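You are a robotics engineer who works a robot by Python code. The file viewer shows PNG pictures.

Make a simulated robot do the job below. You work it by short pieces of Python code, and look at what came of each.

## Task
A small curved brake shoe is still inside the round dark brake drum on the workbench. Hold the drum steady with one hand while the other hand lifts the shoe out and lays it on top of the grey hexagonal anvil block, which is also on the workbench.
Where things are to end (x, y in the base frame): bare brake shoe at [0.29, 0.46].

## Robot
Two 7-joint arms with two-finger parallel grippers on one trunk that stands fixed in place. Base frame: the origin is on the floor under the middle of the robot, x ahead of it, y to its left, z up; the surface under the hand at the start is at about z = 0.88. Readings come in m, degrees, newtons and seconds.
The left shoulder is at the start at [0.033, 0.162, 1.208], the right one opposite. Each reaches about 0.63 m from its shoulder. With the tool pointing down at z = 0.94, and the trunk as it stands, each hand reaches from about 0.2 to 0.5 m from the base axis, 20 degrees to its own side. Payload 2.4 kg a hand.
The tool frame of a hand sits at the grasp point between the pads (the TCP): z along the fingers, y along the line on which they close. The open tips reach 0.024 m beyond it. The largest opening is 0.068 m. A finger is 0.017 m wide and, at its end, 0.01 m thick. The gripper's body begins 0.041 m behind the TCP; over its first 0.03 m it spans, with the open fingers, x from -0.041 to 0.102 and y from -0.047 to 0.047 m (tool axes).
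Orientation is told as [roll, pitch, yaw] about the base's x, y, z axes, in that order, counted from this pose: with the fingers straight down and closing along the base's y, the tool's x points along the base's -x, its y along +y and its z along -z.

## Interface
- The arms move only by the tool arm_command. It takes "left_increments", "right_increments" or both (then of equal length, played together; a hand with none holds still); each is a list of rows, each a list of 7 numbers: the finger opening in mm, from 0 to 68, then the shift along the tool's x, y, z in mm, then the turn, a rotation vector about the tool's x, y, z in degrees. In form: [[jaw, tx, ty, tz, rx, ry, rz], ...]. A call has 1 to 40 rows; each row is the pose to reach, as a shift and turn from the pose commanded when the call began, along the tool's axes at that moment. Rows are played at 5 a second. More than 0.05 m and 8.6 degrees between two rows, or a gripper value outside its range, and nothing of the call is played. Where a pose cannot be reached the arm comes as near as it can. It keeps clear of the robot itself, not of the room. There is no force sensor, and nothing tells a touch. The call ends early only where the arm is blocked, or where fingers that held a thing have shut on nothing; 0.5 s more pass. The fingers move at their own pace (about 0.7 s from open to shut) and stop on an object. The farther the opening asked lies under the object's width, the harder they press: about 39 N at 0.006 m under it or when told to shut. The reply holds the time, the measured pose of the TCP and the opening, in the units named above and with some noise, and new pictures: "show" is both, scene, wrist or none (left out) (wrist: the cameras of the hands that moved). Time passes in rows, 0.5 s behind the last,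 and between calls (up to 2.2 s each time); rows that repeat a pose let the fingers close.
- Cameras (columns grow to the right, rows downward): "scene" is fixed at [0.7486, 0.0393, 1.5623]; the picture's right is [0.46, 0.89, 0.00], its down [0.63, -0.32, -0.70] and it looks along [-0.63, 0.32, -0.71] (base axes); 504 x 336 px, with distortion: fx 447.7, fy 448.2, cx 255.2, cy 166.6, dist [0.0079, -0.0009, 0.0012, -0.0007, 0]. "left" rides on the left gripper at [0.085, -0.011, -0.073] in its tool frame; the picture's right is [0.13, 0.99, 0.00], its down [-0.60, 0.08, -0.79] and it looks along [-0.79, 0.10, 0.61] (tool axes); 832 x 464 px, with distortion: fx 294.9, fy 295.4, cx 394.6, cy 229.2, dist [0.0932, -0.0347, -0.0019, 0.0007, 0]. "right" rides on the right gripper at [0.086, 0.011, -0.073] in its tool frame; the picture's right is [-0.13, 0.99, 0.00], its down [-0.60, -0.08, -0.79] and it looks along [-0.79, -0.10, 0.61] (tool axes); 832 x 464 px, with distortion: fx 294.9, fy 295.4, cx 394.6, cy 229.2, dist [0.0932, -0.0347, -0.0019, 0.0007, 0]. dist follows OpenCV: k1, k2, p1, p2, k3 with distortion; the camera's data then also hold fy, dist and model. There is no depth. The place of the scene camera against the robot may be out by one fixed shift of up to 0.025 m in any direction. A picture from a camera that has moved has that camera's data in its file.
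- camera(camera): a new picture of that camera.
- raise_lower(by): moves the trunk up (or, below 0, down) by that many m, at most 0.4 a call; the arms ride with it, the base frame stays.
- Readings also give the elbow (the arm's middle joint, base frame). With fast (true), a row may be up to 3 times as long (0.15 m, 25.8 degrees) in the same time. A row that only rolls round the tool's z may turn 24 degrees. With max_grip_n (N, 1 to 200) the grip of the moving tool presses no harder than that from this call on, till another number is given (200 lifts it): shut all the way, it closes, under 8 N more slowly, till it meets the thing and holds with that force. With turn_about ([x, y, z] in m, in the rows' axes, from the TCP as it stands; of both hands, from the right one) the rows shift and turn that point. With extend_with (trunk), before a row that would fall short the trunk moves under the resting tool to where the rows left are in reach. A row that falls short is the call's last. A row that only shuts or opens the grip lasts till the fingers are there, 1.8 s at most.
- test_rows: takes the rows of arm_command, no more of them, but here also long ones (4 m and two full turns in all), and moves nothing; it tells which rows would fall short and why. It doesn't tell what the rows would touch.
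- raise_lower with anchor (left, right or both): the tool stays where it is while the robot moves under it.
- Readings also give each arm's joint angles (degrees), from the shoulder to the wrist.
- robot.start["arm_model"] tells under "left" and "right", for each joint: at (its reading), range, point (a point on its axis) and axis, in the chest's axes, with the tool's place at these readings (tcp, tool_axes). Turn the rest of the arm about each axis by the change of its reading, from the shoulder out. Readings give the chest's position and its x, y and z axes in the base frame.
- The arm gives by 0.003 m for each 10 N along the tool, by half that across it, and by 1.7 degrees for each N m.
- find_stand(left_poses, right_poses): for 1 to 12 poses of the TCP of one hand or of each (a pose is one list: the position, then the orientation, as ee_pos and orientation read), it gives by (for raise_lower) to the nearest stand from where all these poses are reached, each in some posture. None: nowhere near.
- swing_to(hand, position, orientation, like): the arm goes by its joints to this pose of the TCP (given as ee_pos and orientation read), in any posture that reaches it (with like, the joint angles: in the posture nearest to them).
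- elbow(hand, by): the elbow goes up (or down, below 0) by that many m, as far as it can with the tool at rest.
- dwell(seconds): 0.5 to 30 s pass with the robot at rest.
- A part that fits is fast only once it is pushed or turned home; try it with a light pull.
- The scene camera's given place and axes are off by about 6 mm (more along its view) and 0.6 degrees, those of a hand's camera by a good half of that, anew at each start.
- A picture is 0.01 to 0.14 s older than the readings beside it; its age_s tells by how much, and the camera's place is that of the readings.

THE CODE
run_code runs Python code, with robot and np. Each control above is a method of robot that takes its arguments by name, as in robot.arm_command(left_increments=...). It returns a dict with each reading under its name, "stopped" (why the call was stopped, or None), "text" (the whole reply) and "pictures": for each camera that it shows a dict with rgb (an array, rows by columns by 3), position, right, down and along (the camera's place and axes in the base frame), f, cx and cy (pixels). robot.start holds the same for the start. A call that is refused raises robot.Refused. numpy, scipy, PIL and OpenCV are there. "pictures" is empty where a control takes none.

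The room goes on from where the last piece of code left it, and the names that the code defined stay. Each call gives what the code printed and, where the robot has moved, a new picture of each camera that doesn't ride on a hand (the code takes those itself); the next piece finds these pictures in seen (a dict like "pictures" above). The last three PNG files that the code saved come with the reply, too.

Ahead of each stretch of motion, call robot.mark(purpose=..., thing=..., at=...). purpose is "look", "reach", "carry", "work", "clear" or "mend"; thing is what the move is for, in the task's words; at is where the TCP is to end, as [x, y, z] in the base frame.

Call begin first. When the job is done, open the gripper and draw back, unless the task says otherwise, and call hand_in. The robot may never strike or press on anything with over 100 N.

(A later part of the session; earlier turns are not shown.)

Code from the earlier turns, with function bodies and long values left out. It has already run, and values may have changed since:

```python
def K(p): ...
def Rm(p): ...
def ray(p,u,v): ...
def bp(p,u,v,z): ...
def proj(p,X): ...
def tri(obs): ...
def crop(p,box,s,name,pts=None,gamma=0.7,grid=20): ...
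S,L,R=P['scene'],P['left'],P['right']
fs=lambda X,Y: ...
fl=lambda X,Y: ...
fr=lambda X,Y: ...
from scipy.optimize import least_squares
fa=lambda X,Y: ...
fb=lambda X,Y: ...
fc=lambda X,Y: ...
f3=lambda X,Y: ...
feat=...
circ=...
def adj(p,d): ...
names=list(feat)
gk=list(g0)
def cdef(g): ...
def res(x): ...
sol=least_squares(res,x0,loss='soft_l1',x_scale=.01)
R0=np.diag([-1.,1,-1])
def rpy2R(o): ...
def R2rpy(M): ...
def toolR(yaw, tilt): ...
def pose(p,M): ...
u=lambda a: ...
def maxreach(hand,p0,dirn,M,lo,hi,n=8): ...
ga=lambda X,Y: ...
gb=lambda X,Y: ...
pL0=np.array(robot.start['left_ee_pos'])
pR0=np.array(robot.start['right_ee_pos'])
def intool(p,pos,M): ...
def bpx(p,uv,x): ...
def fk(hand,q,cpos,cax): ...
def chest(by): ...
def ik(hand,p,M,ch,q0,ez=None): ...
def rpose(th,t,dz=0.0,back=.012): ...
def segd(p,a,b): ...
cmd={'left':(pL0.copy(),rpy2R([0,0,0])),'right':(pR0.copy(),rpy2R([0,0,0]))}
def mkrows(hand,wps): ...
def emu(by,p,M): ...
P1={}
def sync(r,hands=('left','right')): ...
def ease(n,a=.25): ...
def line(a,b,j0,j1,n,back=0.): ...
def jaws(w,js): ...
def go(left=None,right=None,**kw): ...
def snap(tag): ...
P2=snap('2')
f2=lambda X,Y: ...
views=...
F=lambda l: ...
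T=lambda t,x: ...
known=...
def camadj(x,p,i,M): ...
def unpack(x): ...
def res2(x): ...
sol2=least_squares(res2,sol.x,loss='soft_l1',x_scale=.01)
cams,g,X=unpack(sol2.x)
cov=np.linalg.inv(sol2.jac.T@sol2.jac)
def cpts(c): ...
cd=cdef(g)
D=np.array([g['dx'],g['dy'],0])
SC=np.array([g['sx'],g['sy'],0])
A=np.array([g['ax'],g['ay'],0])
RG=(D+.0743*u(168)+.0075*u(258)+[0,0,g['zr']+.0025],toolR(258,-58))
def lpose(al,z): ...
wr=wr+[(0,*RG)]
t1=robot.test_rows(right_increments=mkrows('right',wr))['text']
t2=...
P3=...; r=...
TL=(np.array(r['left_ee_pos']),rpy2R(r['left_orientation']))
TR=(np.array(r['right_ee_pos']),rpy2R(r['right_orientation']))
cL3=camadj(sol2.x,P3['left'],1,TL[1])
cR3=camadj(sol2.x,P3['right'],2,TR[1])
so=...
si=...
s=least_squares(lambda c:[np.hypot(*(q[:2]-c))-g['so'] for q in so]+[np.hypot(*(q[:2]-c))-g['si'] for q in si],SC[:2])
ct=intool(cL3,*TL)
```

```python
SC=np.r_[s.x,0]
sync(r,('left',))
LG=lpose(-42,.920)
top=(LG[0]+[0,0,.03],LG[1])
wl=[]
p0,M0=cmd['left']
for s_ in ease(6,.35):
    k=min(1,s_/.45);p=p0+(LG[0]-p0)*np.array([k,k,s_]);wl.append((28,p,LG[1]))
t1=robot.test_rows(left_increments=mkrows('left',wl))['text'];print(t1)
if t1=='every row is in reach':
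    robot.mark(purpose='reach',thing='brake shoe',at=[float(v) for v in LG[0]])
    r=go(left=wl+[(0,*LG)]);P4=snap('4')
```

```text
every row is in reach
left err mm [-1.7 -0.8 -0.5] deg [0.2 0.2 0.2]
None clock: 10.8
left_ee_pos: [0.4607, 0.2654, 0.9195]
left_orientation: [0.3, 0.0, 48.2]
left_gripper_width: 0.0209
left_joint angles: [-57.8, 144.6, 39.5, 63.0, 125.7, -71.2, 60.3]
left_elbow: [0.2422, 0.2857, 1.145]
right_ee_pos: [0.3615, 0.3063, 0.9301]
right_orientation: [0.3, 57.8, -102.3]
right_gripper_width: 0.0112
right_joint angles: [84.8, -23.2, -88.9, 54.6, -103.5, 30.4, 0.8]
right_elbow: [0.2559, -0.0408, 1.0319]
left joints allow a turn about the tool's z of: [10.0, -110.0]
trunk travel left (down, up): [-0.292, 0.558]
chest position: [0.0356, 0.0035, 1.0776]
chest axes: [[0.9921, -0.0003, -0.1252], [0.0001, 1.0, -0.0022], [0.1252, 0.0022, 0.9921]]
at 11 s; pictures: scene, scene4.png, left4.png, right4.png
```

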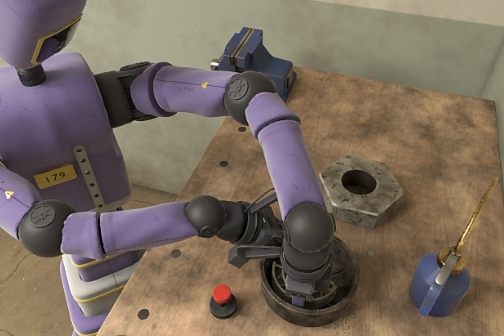

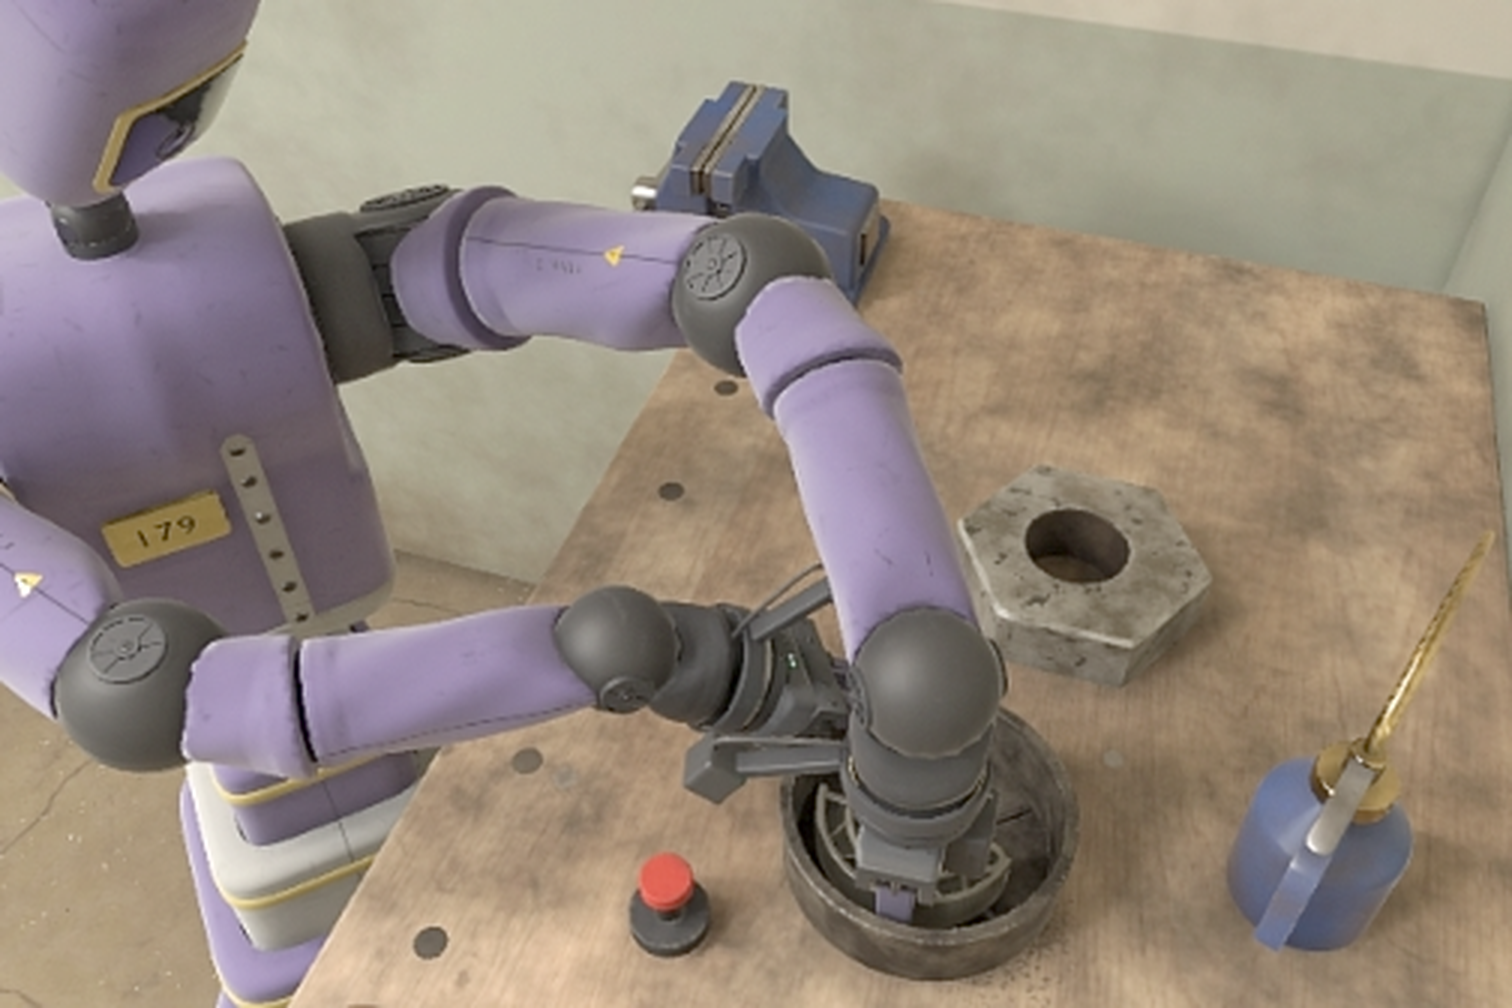

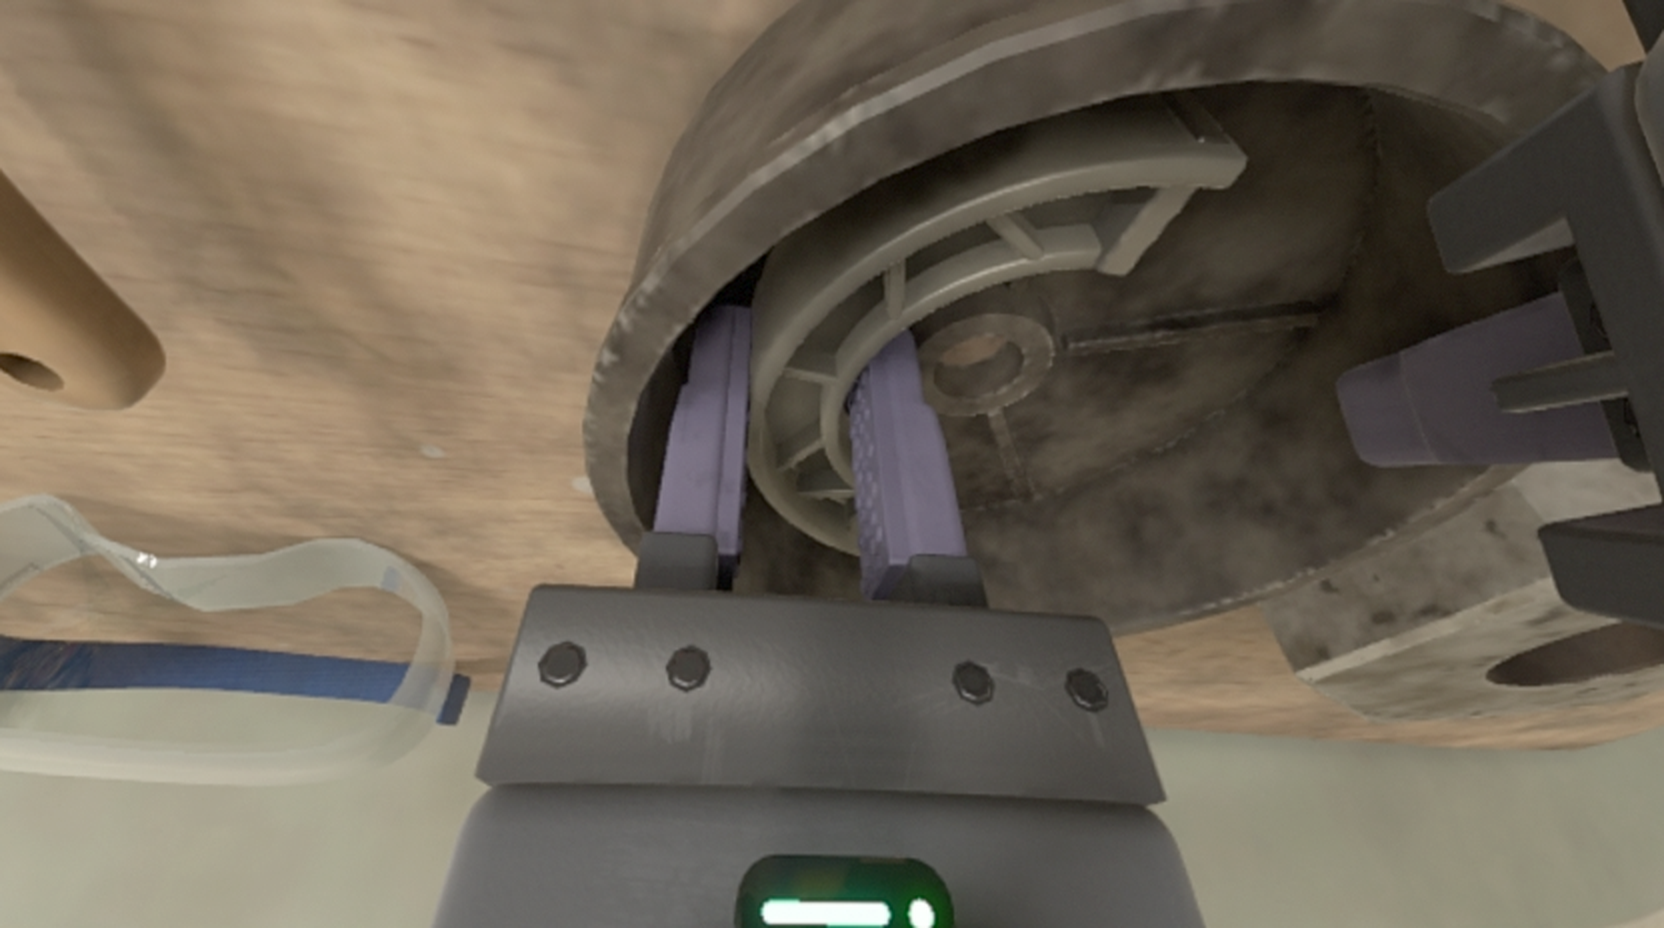

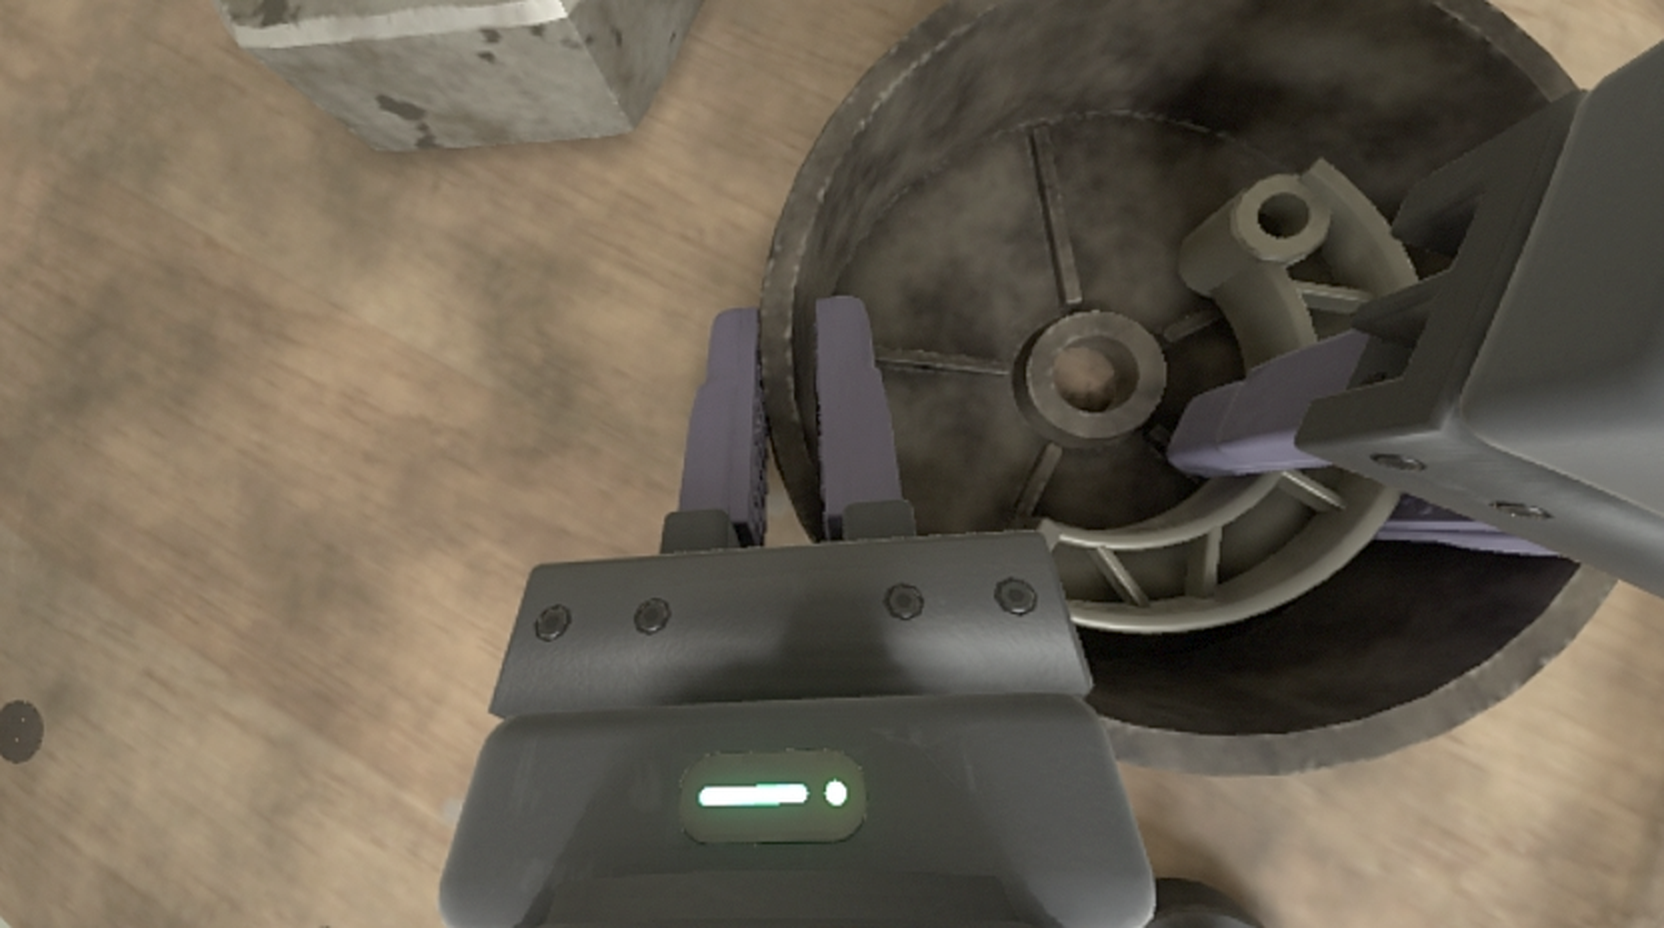

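```python
from scipy.spatial import cKDTree
from scipy.interpolate import PchipInterpolator
TL=(np.array(r['left_ee_pos']),rpy2R(r['left_orientation']));TR=(np.array(r['right_ee_pos']),rpy2R(r['right_orientation']))
cL4=camadj(sol2.x,P4['left'],1,TL[1]);cR4=camadj(sol2.x,P4['right'],2,TR[1])
so=[bp(cL4,*q,g['sz']) for q in F([(749,440),(775,508),(830,545)])]+[bp(cR4,*q,g['sz']) for q in F([(1370,205),(1415,272),(1375,535),(1290,597),(1160,633)])]
si=[bp(cL4,*q,g['sz']) for q in F([(838,425),(880,352),(950,300),(1040,272)])]+[bp(cR4,*q,g['sz']) for q in F([(1230,502),(1130,530)])]
s=least_squares(lambda c:[np.hypot(*(q[:2]-c))-g['so'] for q in so]+[np.hypot(*(q[:2]-c))-g['si'] for q in si],SC[:2]);print(s.x,s.fun.round(4))
SC=np.r_[s.x,0]
e1=bp(cL4,*f2(1243,165),g['sz']);e2=bp(cR4,*f2(1322,157),g['sz'])
a1,a2=[np.degrees(np.arctan2(*(e-SC)[1::-1])) for e in(e1,e2)];print(e1,e2,a1,a2)
# shoe bottom from inner wall's lower edge in right view 3
for zb in(.888,.890,.892,.894): print(zb,[round(float(np.hypot(*(bp(cR3,*q,zb)[:2]-[.4282,.2969]))),4) for q in F([(1228,335),(1243,390),(1230,460),(1195,505)])],[round(float(np.hypot(*(bp(cR3,*q,g['sz'])[:2]-[.4282,.2969]))),4) for q in F([(1298,360),(1283,450),(1230,510)])])
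def box(lo,hi,st=.004):
    return np.stack(np.meshgrid(*[np.linspace(a,b,max(2,int((b-a)/st)+1)) for a,b in zip(lo,hi)]),-1).reshape(-1,3)
def cyl(rad,z0,z1): return np.array([rad*u(a)+[0,0,z] for a in range(0,360,8) for z in np.arange(z0,z1,.004)])
def handpts(sy,w):
    Cm=np.array([[-.13*sy,.99,0],[-.6,-.08*sy,-.79],[-.79,-.1*sy,.61]]);c=np.array([.085,.011*sy,-.073])
    cam=c+box([-.014,-.014,-.026],[.014,.014,.003])@Cm
    m=np.vstack([box([-.004,-.01,-.022],[.004,.01,.008])+np.array([.036,0,-.098])*(1-t)+t*np.array([.09,.011*sy,-.083]) for t in np.linspace(0,1,10)])
    return np.vstack([box([-.0085,-w/2-.012,-.041],[.0085,w/2+.012,.024]),box([-.02,-.0335,-.08],[.02,.0335,-.041]),box([-.041,-.0145,-.076],[-.02,.0145,-.042]),cyl(.037,-.115,-.08),cyl(.033,-.2,-.115),cam,m])
HR=cKDTree(TR[0]+handpts(1,.011)@TR[1].T);HL=handpts(-1,.021)
shoeW=np.array([SC+rr_*u(a)+[0,0,z] for a in np.linspace(a1,a2,45) for rr_ in(.0368,.046,.0565) for z in np.linspace(.890,.914,6)])
shoeT=(shoeW-TL[0])@TL[1]
D=np.array([.435,.2995,0]);DR=cKDTree(np.vstack([D+cyl(.0717,.885,.9296),D+cyl(.0788,.885,.9296)]))
dyaw=227.7-360-(a1+a2)/2;yawF=48+dyaw
scT=TL[1].T@(SC+[0,0,TL[0][2]]-TL[0])
MF=toolR(yawF,0);pF=A+.004*u(227.7)-MF@scT;pF[2]=g['az']+TL[0][2]-.891
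print('final',pF,yawF)
sync(r,('left',))
kp=np.array([[*TL[0],48.2],[.469,.269,.935,48],[.474,.276,.975,48],[.464,.305,1.022,46],[.435,.355,1.033,34],[.385,.408,1.025,10],[.325,.442,1.003,-18],[pF[0]+.008,pF[1],.985,yawF+1],[pF[0],pF[1],pF[2]+.018,yawF]])
d=np.r_[0,np.cumsum(np.linalg.norm(np.diff(kp[:,:3],axis=0),axis=1)*np.array([1.6,1.4,1.1,1,1,1,1,1]))];sp=PchipInterpolator(d/d[-1],kp)
wl=[(0,sp(s_)[:3],toolR(sp(s_)[3],0)) for s_ in ease(24,.2)]
for j,p,M in wl:
    print(p.round(3),R2rpy(M)[2].round(0),'hand',HR.query(p+HL@M.T)[0].min().round(3),'shoe',HR.query(p+shoeT@M.T)[0].min().round(3),'drum',DR.query(p+np.vstack([shoeT,HL])@M.T)[0].min().round(3))
print(robot.test_rows(left_increments=mkrows('left',wl+[(0,pF,MF)]))['text'])
```

```text
[0.43031696 0.29840893] [-0.0017  0.0001  0.0007  0.0002  0.0007 -0.0001 -0.0012 -0.0015  0.0004
  0.002   0.0033  0.0028 -0.0019 -0.0023]
[0.3922452  0.26013661 0.9141405 ] [0.48029029 0.32641578 0.9141405 ] -134.84948321574444 29.267840281713593
0.888 [0.041, 0.0408, 0.0404, 0.0395] [0.0352, 0.0355, 0.0354]
0.89 [0.0397, 0.0396, 0.0394, 0.0387] [0.0352, 0.0355, 0.0354]
0.892 [0.0384, 0.0384, 0.0385, 0.038] [0.0352, 0.0355, 0.0354]
0.894 [0.0371, 0.0372, 0.0375, 0.0373] [0.0352, 0.0355, 0.0354]
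final [0.28408273 0.44744702 0.95377928] -31.509178532984578
[0.462 0.266 0.921] 48.0 hand 0.018 shoe 0.022 drum 0.005
[0.464 0.267 0.924] 48.0 hand 0.02 shoe 0.02 drum 0.005
[0.467 0.268 0.93 ] 48.0 hand 0.023 shoe 0.018 drum 0.004
[0.47  0.27  0.939] 48.0 hand 0.027 shoe 0.017 drum 0.003
[0.472 0.272 0.953] 48.0 hand 0.032 shoe 0.016 drum 0.002
[0.474 0.274 0.968] 48.0 hand 0.04 shoe 0.016 drum 0.01
[0.473 0.279 0.985] 48.0 hand 0.048 shoe 0.015 drum 0.026
[0.471 0.288 1.004] 47.0 hand 0.045 shoe 0.014 drum 0.045
[0.466 0.3   1.019] 46.0 hand 0.042 shoe 0.027 drum 0.06
[0.46  0.315 1.026] 45.0 hand 0.03 shoe 0.022 drum 0.067
[0.449 0.334 1.031] 40.0 hand 0.025 shoe 0.029 drum 0.072
[0.437 0.352 1.033] 35.0 hand 0.024 shoe 0.043 drum 0.074
[0.424 0.369 1.032] 29.0 hand 0.023 shoe 0.059 drum 0.074
[0.41  0.385 1.03 ] 22.0 hand 0.041 shoe 0.074 drum 0.072
[0.395 0.4   1.027] 15.0 hand 0.064 shoe 0.087 drum 0.071
[0.379 0.413 1.024] 7.0 hand 0.074 shoe 0.098 drum 0.073
[0.362 0.425 1.018] -1.0 hand 0.087 shoe 0.102 drum 0.076
[0.344 0.435 1.011] -10.0 hand 0.094 shoe 0.104 drum 0.08
[0.326 0.442 1.003] -18.0 hand 0.101 shoe 0.105 drum 0.083
[0.308 0.446 0.995] -25.0 hand 0.108 shoe 0.103 drum 0.085
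[0.295 0.447 0.987] -30.0 hand 0.114 shoe 0.101 drum 0.087
[0.288 0.447 0.98 ] -31.0 hand 0.116 shoe 0.1 drum 0.087
[0.285 0.447 0.974] -31.0 hand 0.116 shoe 0.099 drum 0.087
[0.284 0.447 0.972] -32.0 hand 0.116 shoe 0.099 drum 0.088
every row is in reach
at 11 s; pictures: scene
```

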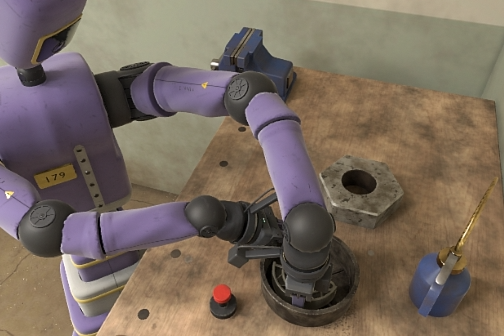

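```python
kp[1,:2]=[.466,.269];kp[2,:2]=[.472,.277];kp[3,:2]=[.465,.305]
d=np.r_[0,np.cumsum(np.linalg.norm(np.diff(kp[:,:3],axis=0),axis=1)*np.array([1.6,1.4,1.1,1,1,1,1,1]))];sp=PchipInterpolator(d/d[-1],kp)
wl=[(0,sp(s_)[:3],toolR(sp(s_)[3],0)) for s_ in ease(26,.18)]
print([(HR.query(p+np.vstack([shoeT,HL])@M.T)[0].min().round(3).item(),DR.query(p+np.vstack([shoeT,HL])@M.T)[0].min().round(3).item()) for j,p,M in wl[:14]])
dy=np.abs(np.diff([48.2]+[R2rpy(w[2])[2] for w in wl])).max();print(dy)
t1=robot.test_rows(left_increments=mkrows('left',wl))['text'];print(t1)
if t1=='every row is in reach' and dy<8.6:
    robot.mark(purpose='carry',thing='brake shoe',at=[float(v) for v in pF])
    r=go(left=wl);P5=snap('5')
```

```text
[(0.018, 0.005), (0.019, 0.005), (0.016, 0.006), (0.014, 0.006), (0.014, 0.005), (0.014, 0.008), (0.014, 0.02), (0.012, 0.037), (0.02, 0.053), (0.023, 0.064), (0.023, 0.069), (0.025, 0.073), (0.024, 0.074), (0.023, 0.074)]
7.575168747127343
every row is in reach
left err mm [120.8 -51.9  54.6] deg [-0.6  0.2 49.5]
stopped in row 16 (left hand): the held thing left the tool; the commanded pose is now the measured one clock: 14.3
left_ee_pos: [0.4049, 0.3955, 1.0264]
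left_orientation: [-0.6, 0.1, 18.0]
left_gripper_width: 0.0
left_joint angles: [-43.6, 127.3, 46.1, 52.9, 114.8, -95.3, 10.5]
left_elbow: [0.1829, 0.3402, 1.1641]
right_ee_pos: [0.3611, 0.3065, 0.9301]
right_orientation: [0.1, 57.7, -102.0]
right_gripper_width: 0.0111
right_joint angles: [84.7, -22.9, -88.7, 54.8, -103.1, 30.5, 0.1]
right_elbow: [0.2559, -0.0448, 1.0339]
left joints allow a turn about the tool's z of: [180.0, -170.0]
trunk travel left (down, up): [-0.292, 0.558]
chest position: [0.0366, 0.0044, 1.0783]
chest axes: [[0.9922, -0.0005, -0.1245], [0.0, 1.0, -0.0035], [0.1245, 0.0035, 0.9922]]
stopped in row 16 (left hand): the held thing left the tool; the commanded pose is now the measured one
at 15 s; pictures: scene, scene5.png, left5.png, right5.png
```

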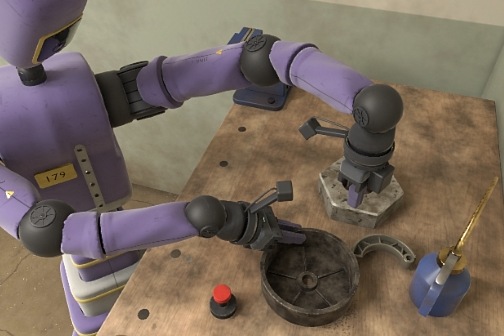

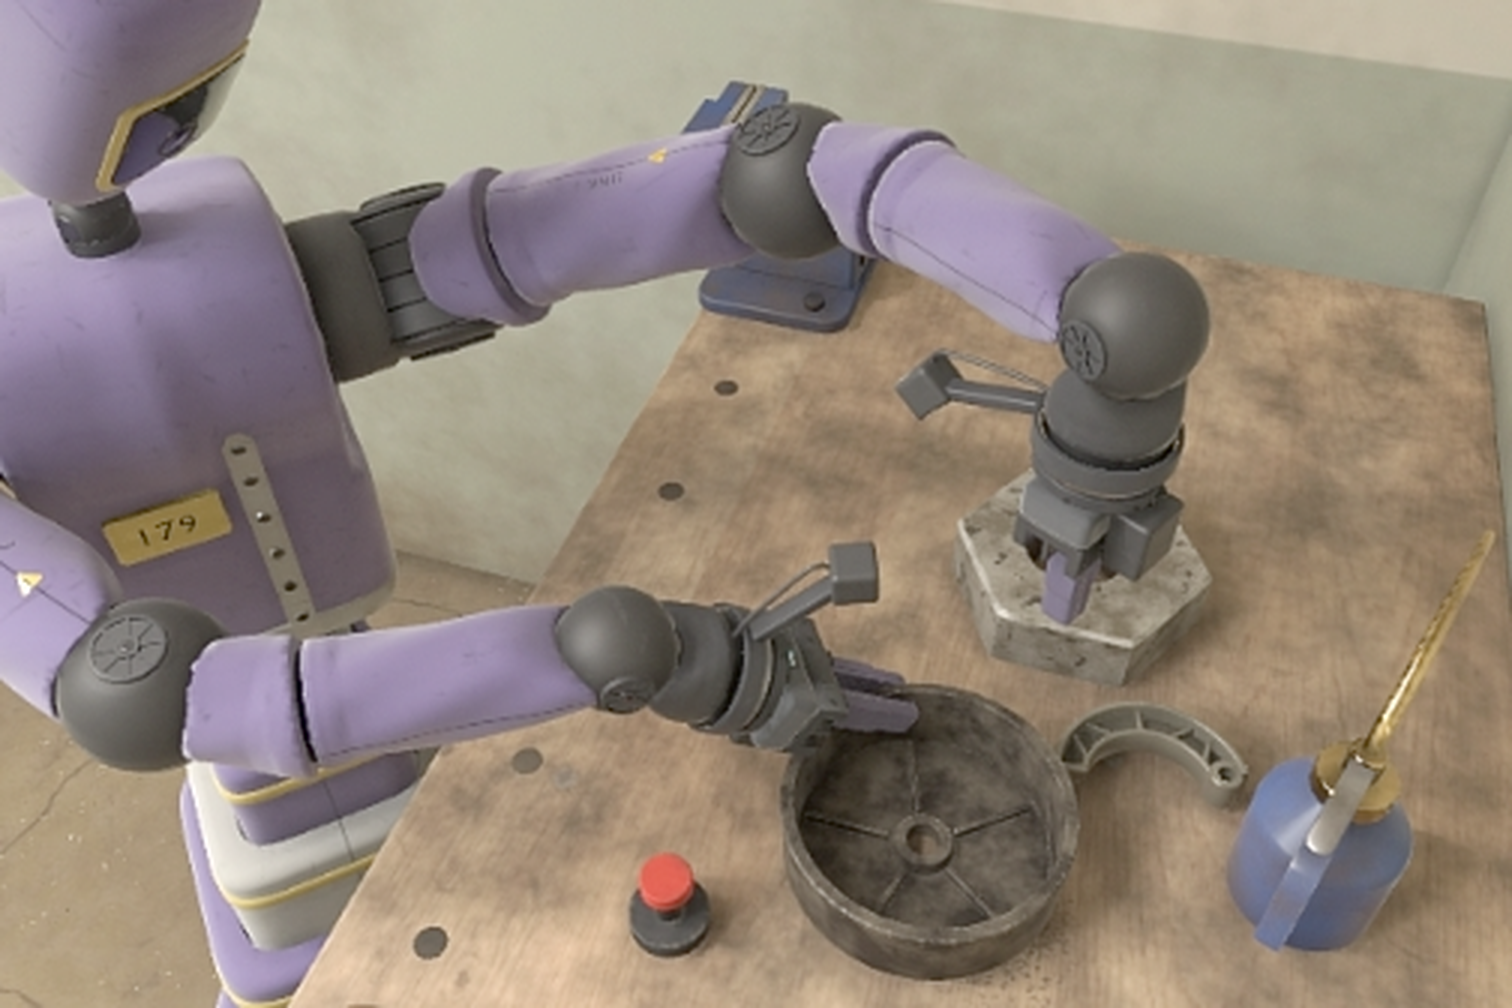

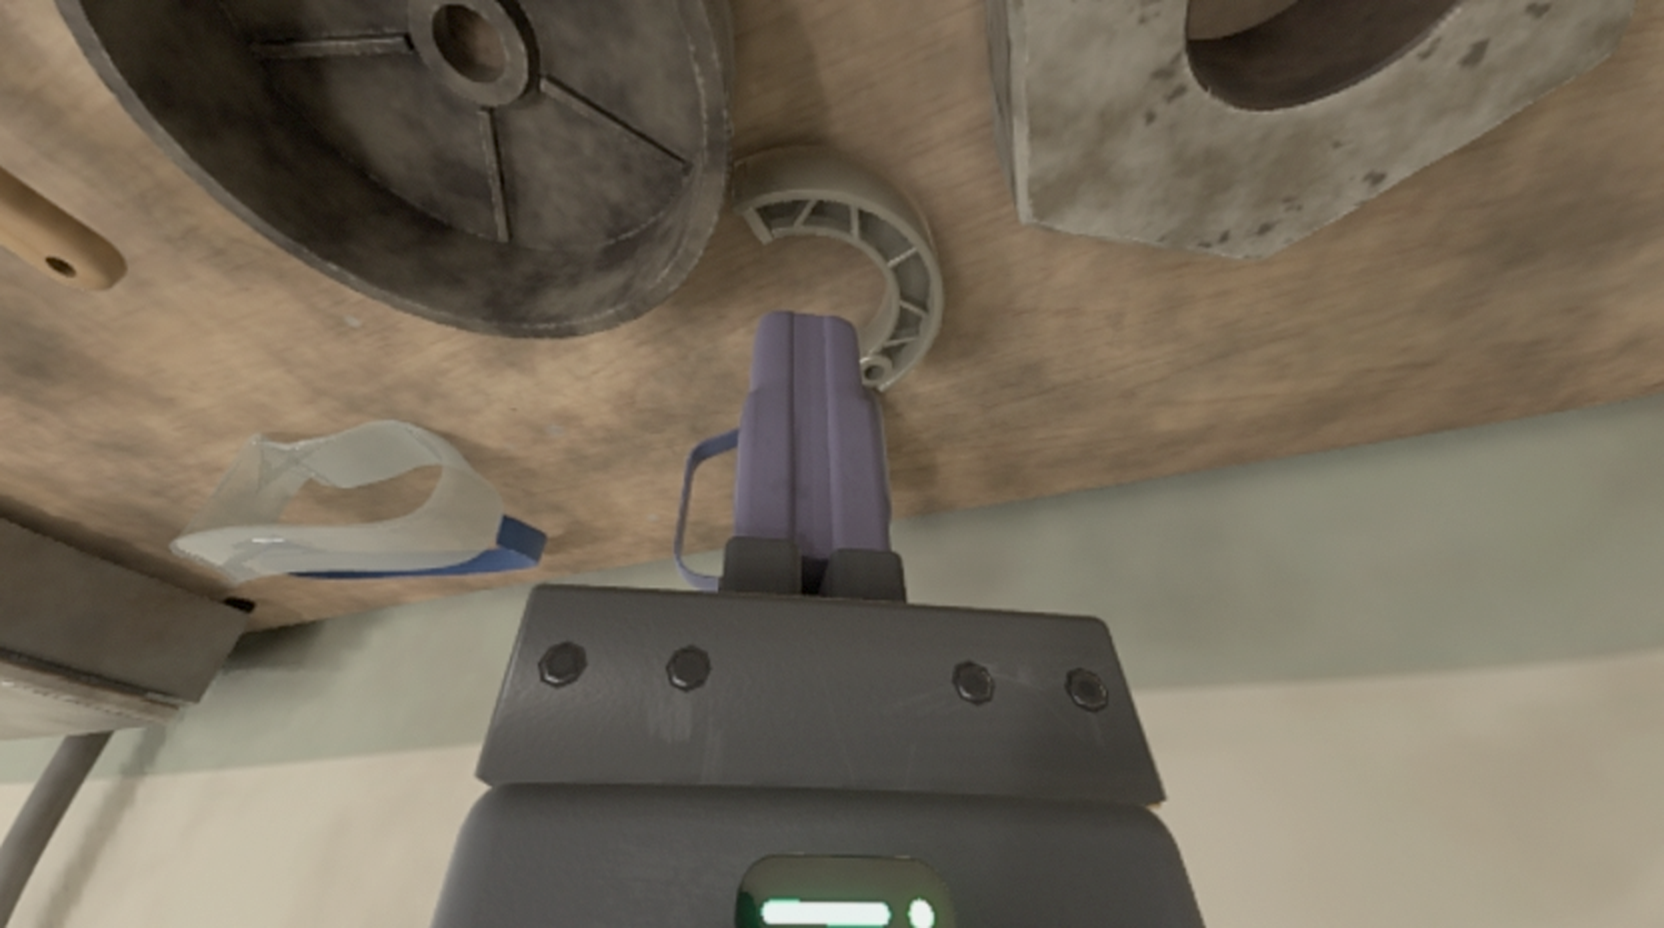

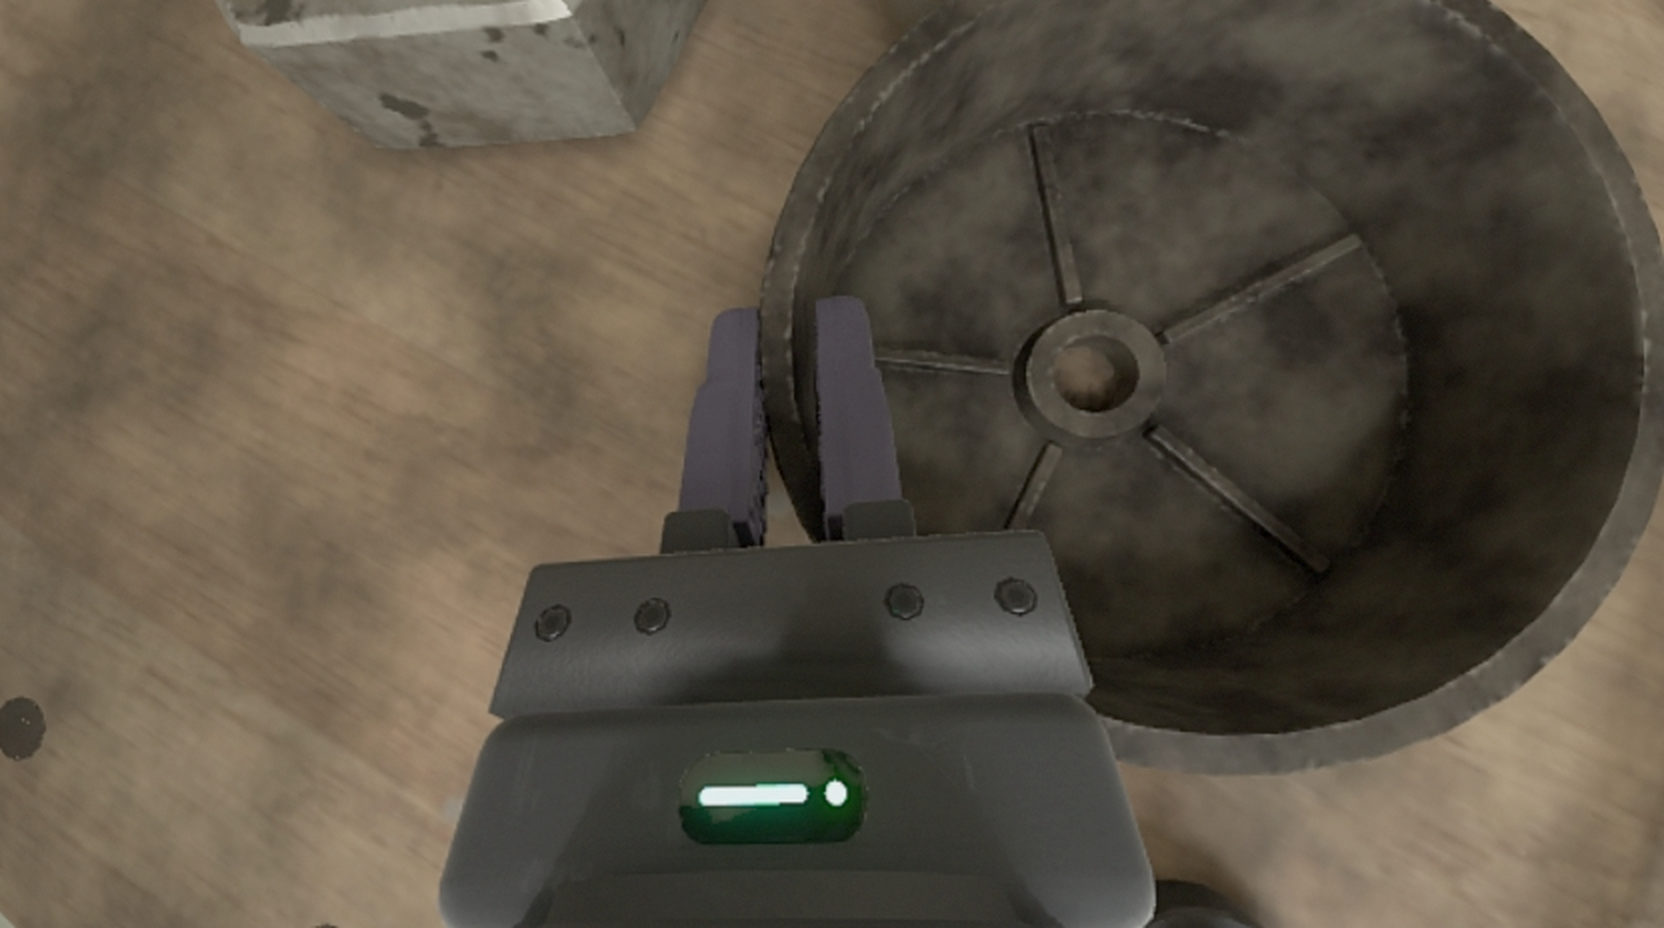

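```python
TL=(np.array(r['left_ee_pos']),rpy2R(r['left_orientation']));TR=(np.array(r['right_ee_pos']),rpy2R(r['right_orientation']))
cL5=camadj(sol2.x,P5['left'],1,TL[1]);cS5=camadj(sol2.x,P5['scene'],0,np.eye(3))
crop(cL5,(350,60,490,210),8,'a.png',gamma=.6,grid=10)
crop(cS5,(340,220,440,285),12,'b.png',gamma=.7,grid=10)
crop(cL4,(310,30,650,300),4,'c.png',gamma=.5)
```

```text
at 15 s; pictures: a.png, b.png, c.png
```

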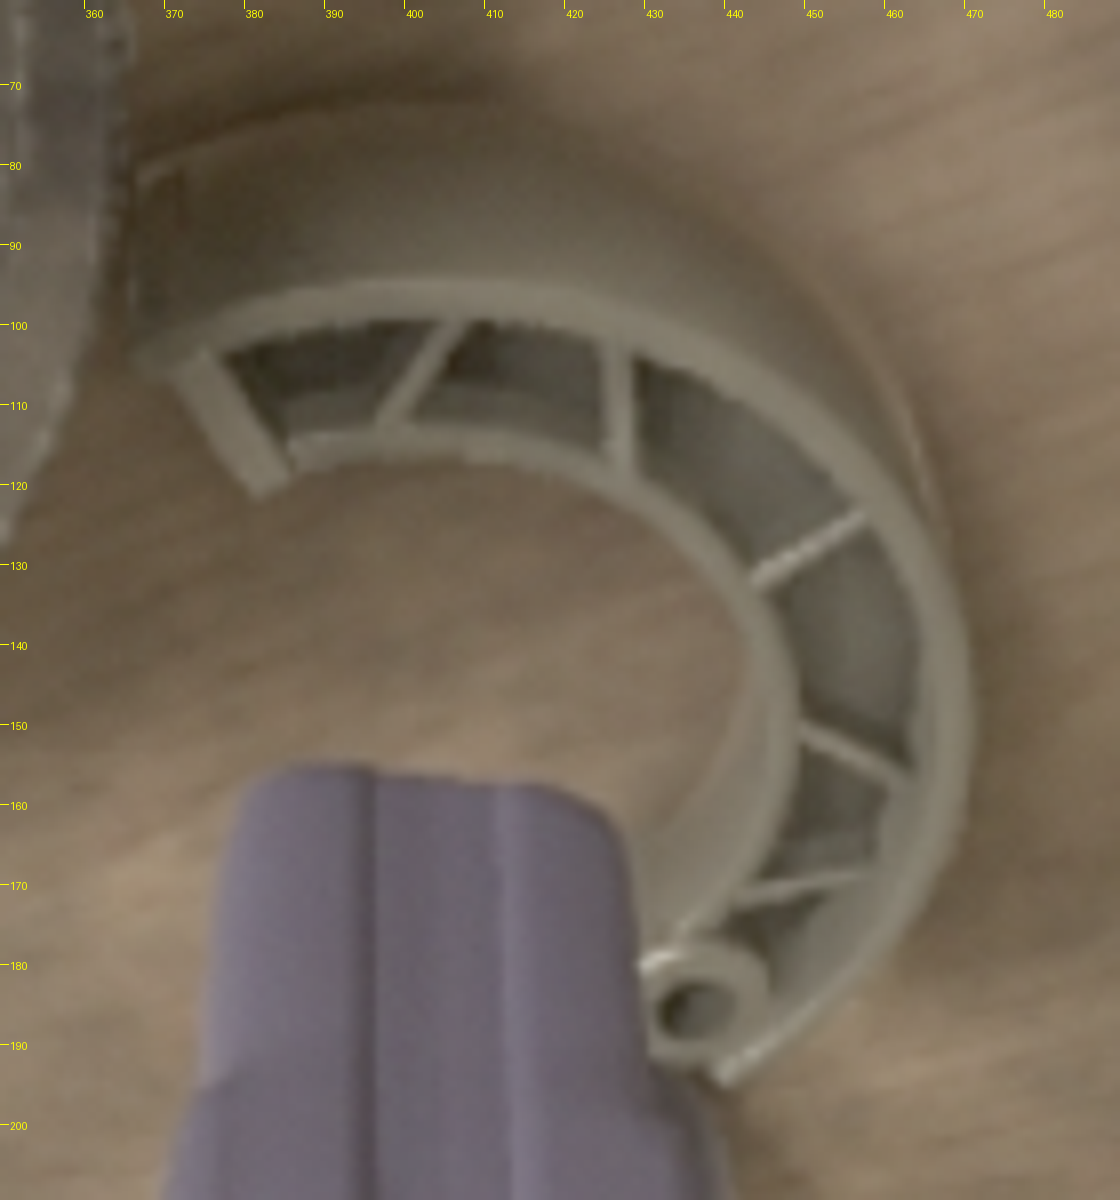

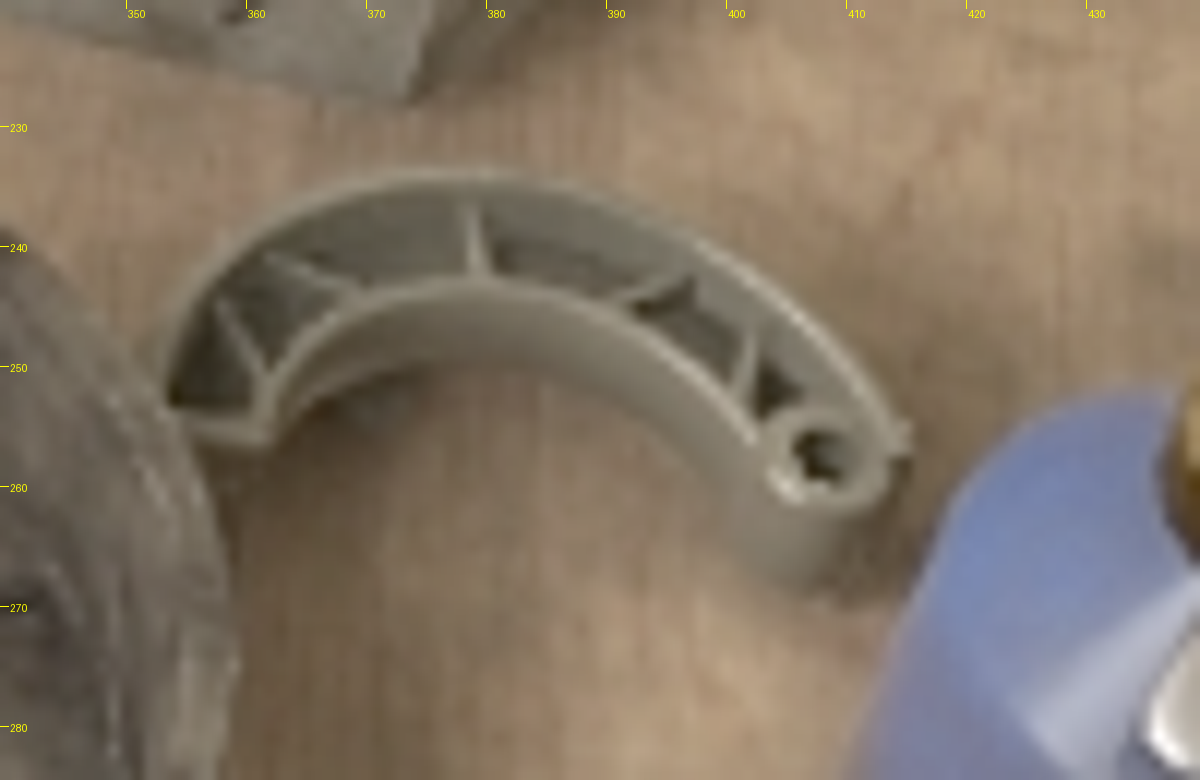

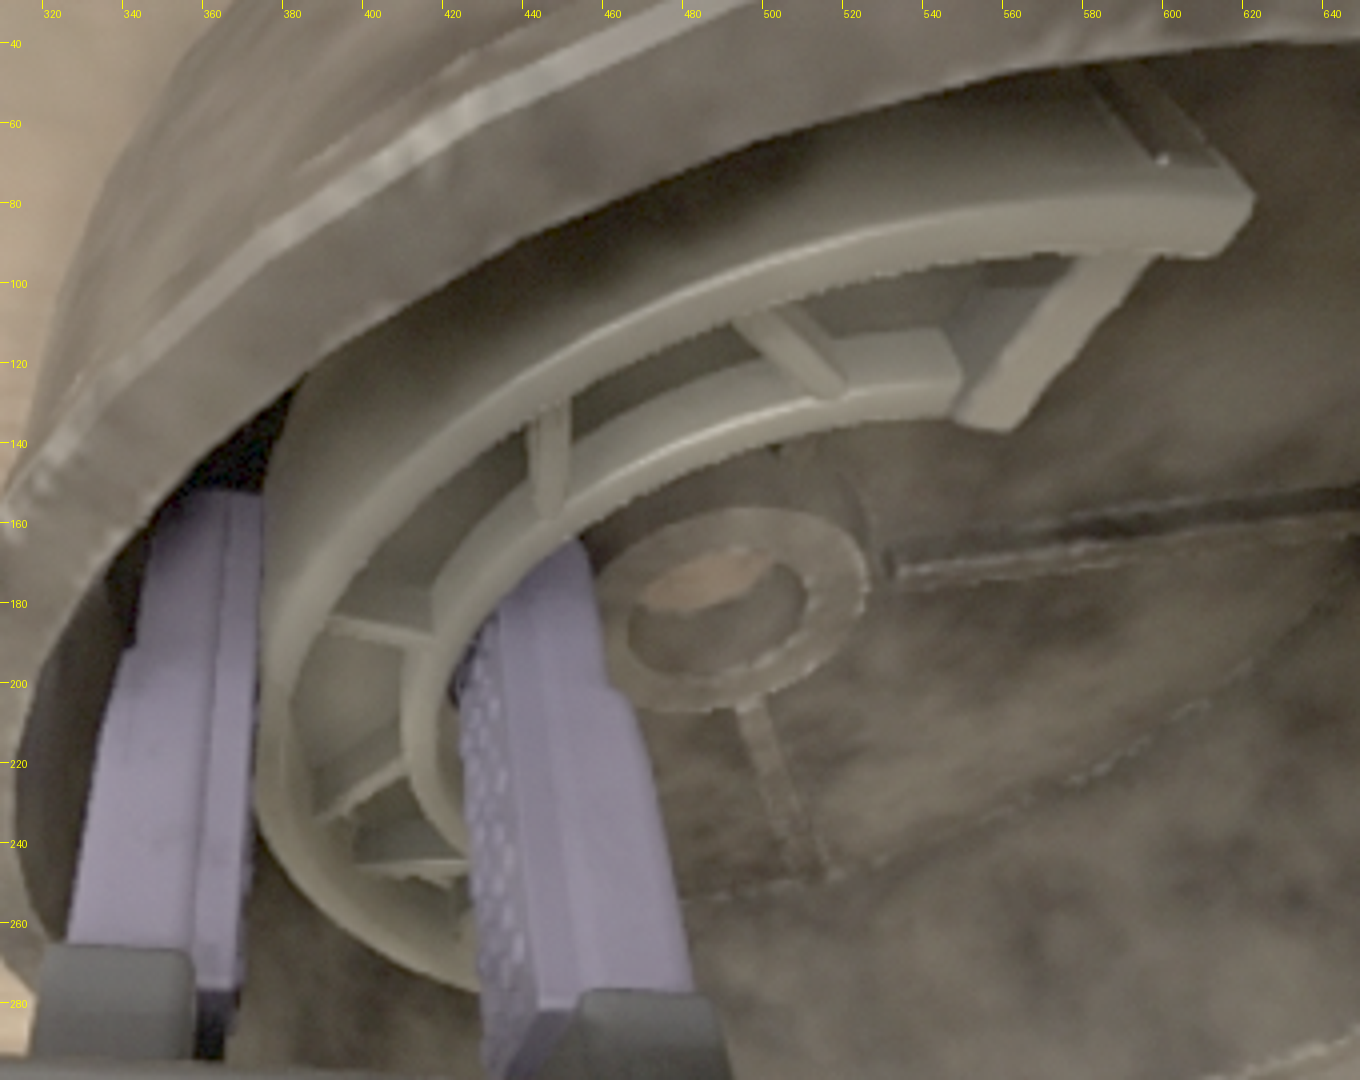

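```python
ha=lambda l:[(350+X/8-.5,60+Y/8-.5) for X,Y in l]
hb=lambda l:[(340+X/12-.5,220+Y/12-.5) for X,Y in l]
print('eye',tri([(cL5,*ha([(698,1010)])[0]),(cS5,*hb([(822,458)])[0])]))
print('inc',tri([(cL5,*ha([(255,498)])[0]),(cS5,*hb([(268,445)])[0])]))
print('rib',tri([(cL5,*ha([(755,585)])[0]),(cS5,*hb([(483,272)])[0])]))
E={'ot':[(cL5,ha([(200,318),(320,283),(450,274),(600,300),(750,378),(880,490),(970,700),(945,860),(850,995)])),(cS5,hb([(200,275),(300,197),(450,166),(600,187),(750,255),(860,360)]))],
'it':[(cL5,ha([(330,466),(440,458),(570,480),(680,545),(745,650)]))],
'ob':[(cL5,ha([(150,170),(260,125),(380,102),(780,290),(880,400)]))],
'ib':[(cS5,hb([(300,418),(400,370),(500,357),(600,385)]))]}
def rs(x):
    cx,cy,ro,ri,h,dh,dz=x;zt=g['zt']+dz
    Z={'ot':(zt+h,ro),'ob':(zt,ro),'it':(zt+h-dh,ri),'ib':(zt+dh,ri)};o=[(ro-.0562)/.0005,(ri-.0368)/.0005,dz/.001]
    for k,l in E.items():
        for c,q in l:
            o+=[(np.hypot(*(bp(c,*uv,Z[k][0])[:2]-[cx,cy]))-Z[k][1])/.0007 for uv in q]
    return o
s=least_squares(rs,[.47,.41,.056,.037,.024,.003,0],x_scale=.01);print(s.x.round(4),np.round(s.fun,1))
SC=np.r_[s.x[:2],0];hS=s.x[4]
e1,e2=[bp(cL5,*q,g['zt']+hS) for q in ha([(132,352),(724,1086)])]
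a1,a2=[np.degrees(np.arctan2(*(e-SC)[1::-1]))%360 for e in(e1,e2)];print(e1,e2,a1,a2,(a1+a2)/2)
print('oil can edge',bp(cS5,*f3(1232,860),.90),bp(cS5,*f3(1300,950),.88))
```

```text
eye (array([0.4831207 , 0.46814609, 0.90641894]), [array([0.2, 0.3]), array([-0.1,  0.1])])
inc (array([0.44655632, 0.39915826, 0.9070695 ]), [array([0.5, 0.6]), array([-0.3,  0.1])])
rib (array([0.43580733, 0.44527417, 0.90536424]), [array([0.8, 0.9]), array([-0.4,  0.2])])
[0.472  0.4254 0.0559 0.0366 0.0277 0.0083 0.0027] [-0.6 -0.4  2.7 -0.3  0.8  1.5  1.5  0.3  0.3  0.2 -1.  -3.7 -1.2  0.6
  1.3  1.5  1.8  0.3 -1.6 -1.1  0.4  1.1  0.3 -0.3  0.4  1.2 -4.  -2.1
 -1.  -1.5  1.1  1.8]
[0.43792879 0.38389971 0.90801356] [0.49057863 0.47583465 0.90801356] 230.58631605459215 69.80278019232584 150.194548123459
oil can edge [0.524435   0.43978977 0.9       ] [0.57510068 0.44857934 0.88      ]
at 15 s; pictures: none, as the robot has not moved
```

```python
E.pop('ib')
s=least_squares(lambda x:rs(x)+[(x[5]-.003)/.001],[.47,.42,.056,.037,.024,.003,0],x_scale=.01,loss='soft_l1');print(s.x.round(4),np.round(s.fun,1))
SC=np.r_[s.x[:2],0];ztop=g['zt']+s.x[6]+s.x[4]
e1,e2=[bp(cL5,*q,ztop) for q in ha([(132,352),(724,1086)])]
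a1,a2=[np.degrees(np.arctan2(*(e-SC)[1::-1]))%360 for e in(e1,e2)];am=(a1+a2)/2;print(a1,a2,am,ztop)
sync(r,('left',))
HR=cKDTree(TR[0]+handpts(1,.011)@TR[1].T);HL=handpts(-1,.032)
AN=cKDTree(np.array([A+.081*(u(227.5+60*k)*(1-t)+t*u(287.5+60*k))*f+[0,0,z] for k in range(6) for t in np.linspace(0,1,25) for f,z in [(1,zz) for zz in np.linspace(.88,.9253,12)]+[(ff,.9253) for ff in np.linspace(.45,1,12)]]))
p0,M0=cmd['left']
for lean in(8,10,12,14):
    MG=toolR(am-90,lean);pG=SC+.0459*u(am)+[0,0,.8825+.024*np.cos(np.radians(lean))+.0085*np.sin(np.radians(lean))];pG[:2]-=.012*MG[:2,2]
    kp=np.array([[*p0,18,0],[pG[0]-.008,pG[1]-.016,.985,am-98,lean*.8],[pG[0],pG[1],.945,am-90,lean],[*pG,am-90,lean]])
    d=np.r_[0,np.cumsum(np.linalg.norm(np.diff(kp[:,:3],axis=0),axis=1)*[1.2,1,1.2])];sp=PchipInterpolator(d/d[-1],kp)
    wl=[(32,sp(s_)[:3],toolR(*sp(s_)[3:])) for s_ in ease(13,.22)]
    print(lean,pG.round(4),[min(T_.query(p+HL@M.T)[0].min() for j,p,M in wl).round(3) for T_ in(HR,DR,AN)],np.abs(np.diff([sp(s_)[3] for s_ in ease(13,.22)])).max().round(1),robot.test_rows(left_increments=mkrows('left',wl+[(0,pG+[0,0,.07],MG),(0,A+.05*u(228)+[0,0,.975],toolR(138,lean)),(0,A+.05*u(228)+[0,0,.953],toolR(138,lean))]))['text'])
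crop(cL5,(350,60,490,210),6,'a.png',[('red',proj(cL5,cpts((*SC[:2],ztop,s.x[2])))),('red',proj(cL5,cpts((*SC[:2],ztop-s.x[5],s.x[3])))),('cyan',proj(cL5,cpts((*SC[:2],g['zt'],s.x[2]))))],gamma=.6,grid=10)
```

```text
[0.4711 0.4255 0.0554 0.0372 0.0284 0.0047 0.0019] [-1.6  0.8  1.9 -0.4  0.5  1.1  1.  -0.4 -0.3 -0.2 -0.9 -3.1 -1.7  0.1
  0.8  1.2  1.9  0.9 -0.2  0.2  1.1  1.1 -0.8 -0.7 -0.2  0.3 -4.9 -2.7
  1.7]
230.44213484501626 70.50814113904714 150.4751379920317 0.9106679992183155
8 [0.4303 0.4467 0.9074] [np.float64(0.014), np.float64(0.025), np.float64(0.015)] 8.3 every row is in reach
10 [0.4301 0.4463 0.9076] [np.float64(0.011), np.float64(0.022), np.float64(0.015)] 8.3 every row is in reach
12 [0.4299 0.446  0.9077] [np.float64(0.01), np.float64(0.018), np.float64(0.015)] 8.4 every row is in reach
14 [0.4297 0.4456 0.9078] [np.float64(0.008), np.float64(0.015), np.float64(0.015)] 8.4 every row is in reach
at 15 s; pictures: scene, a.png
```

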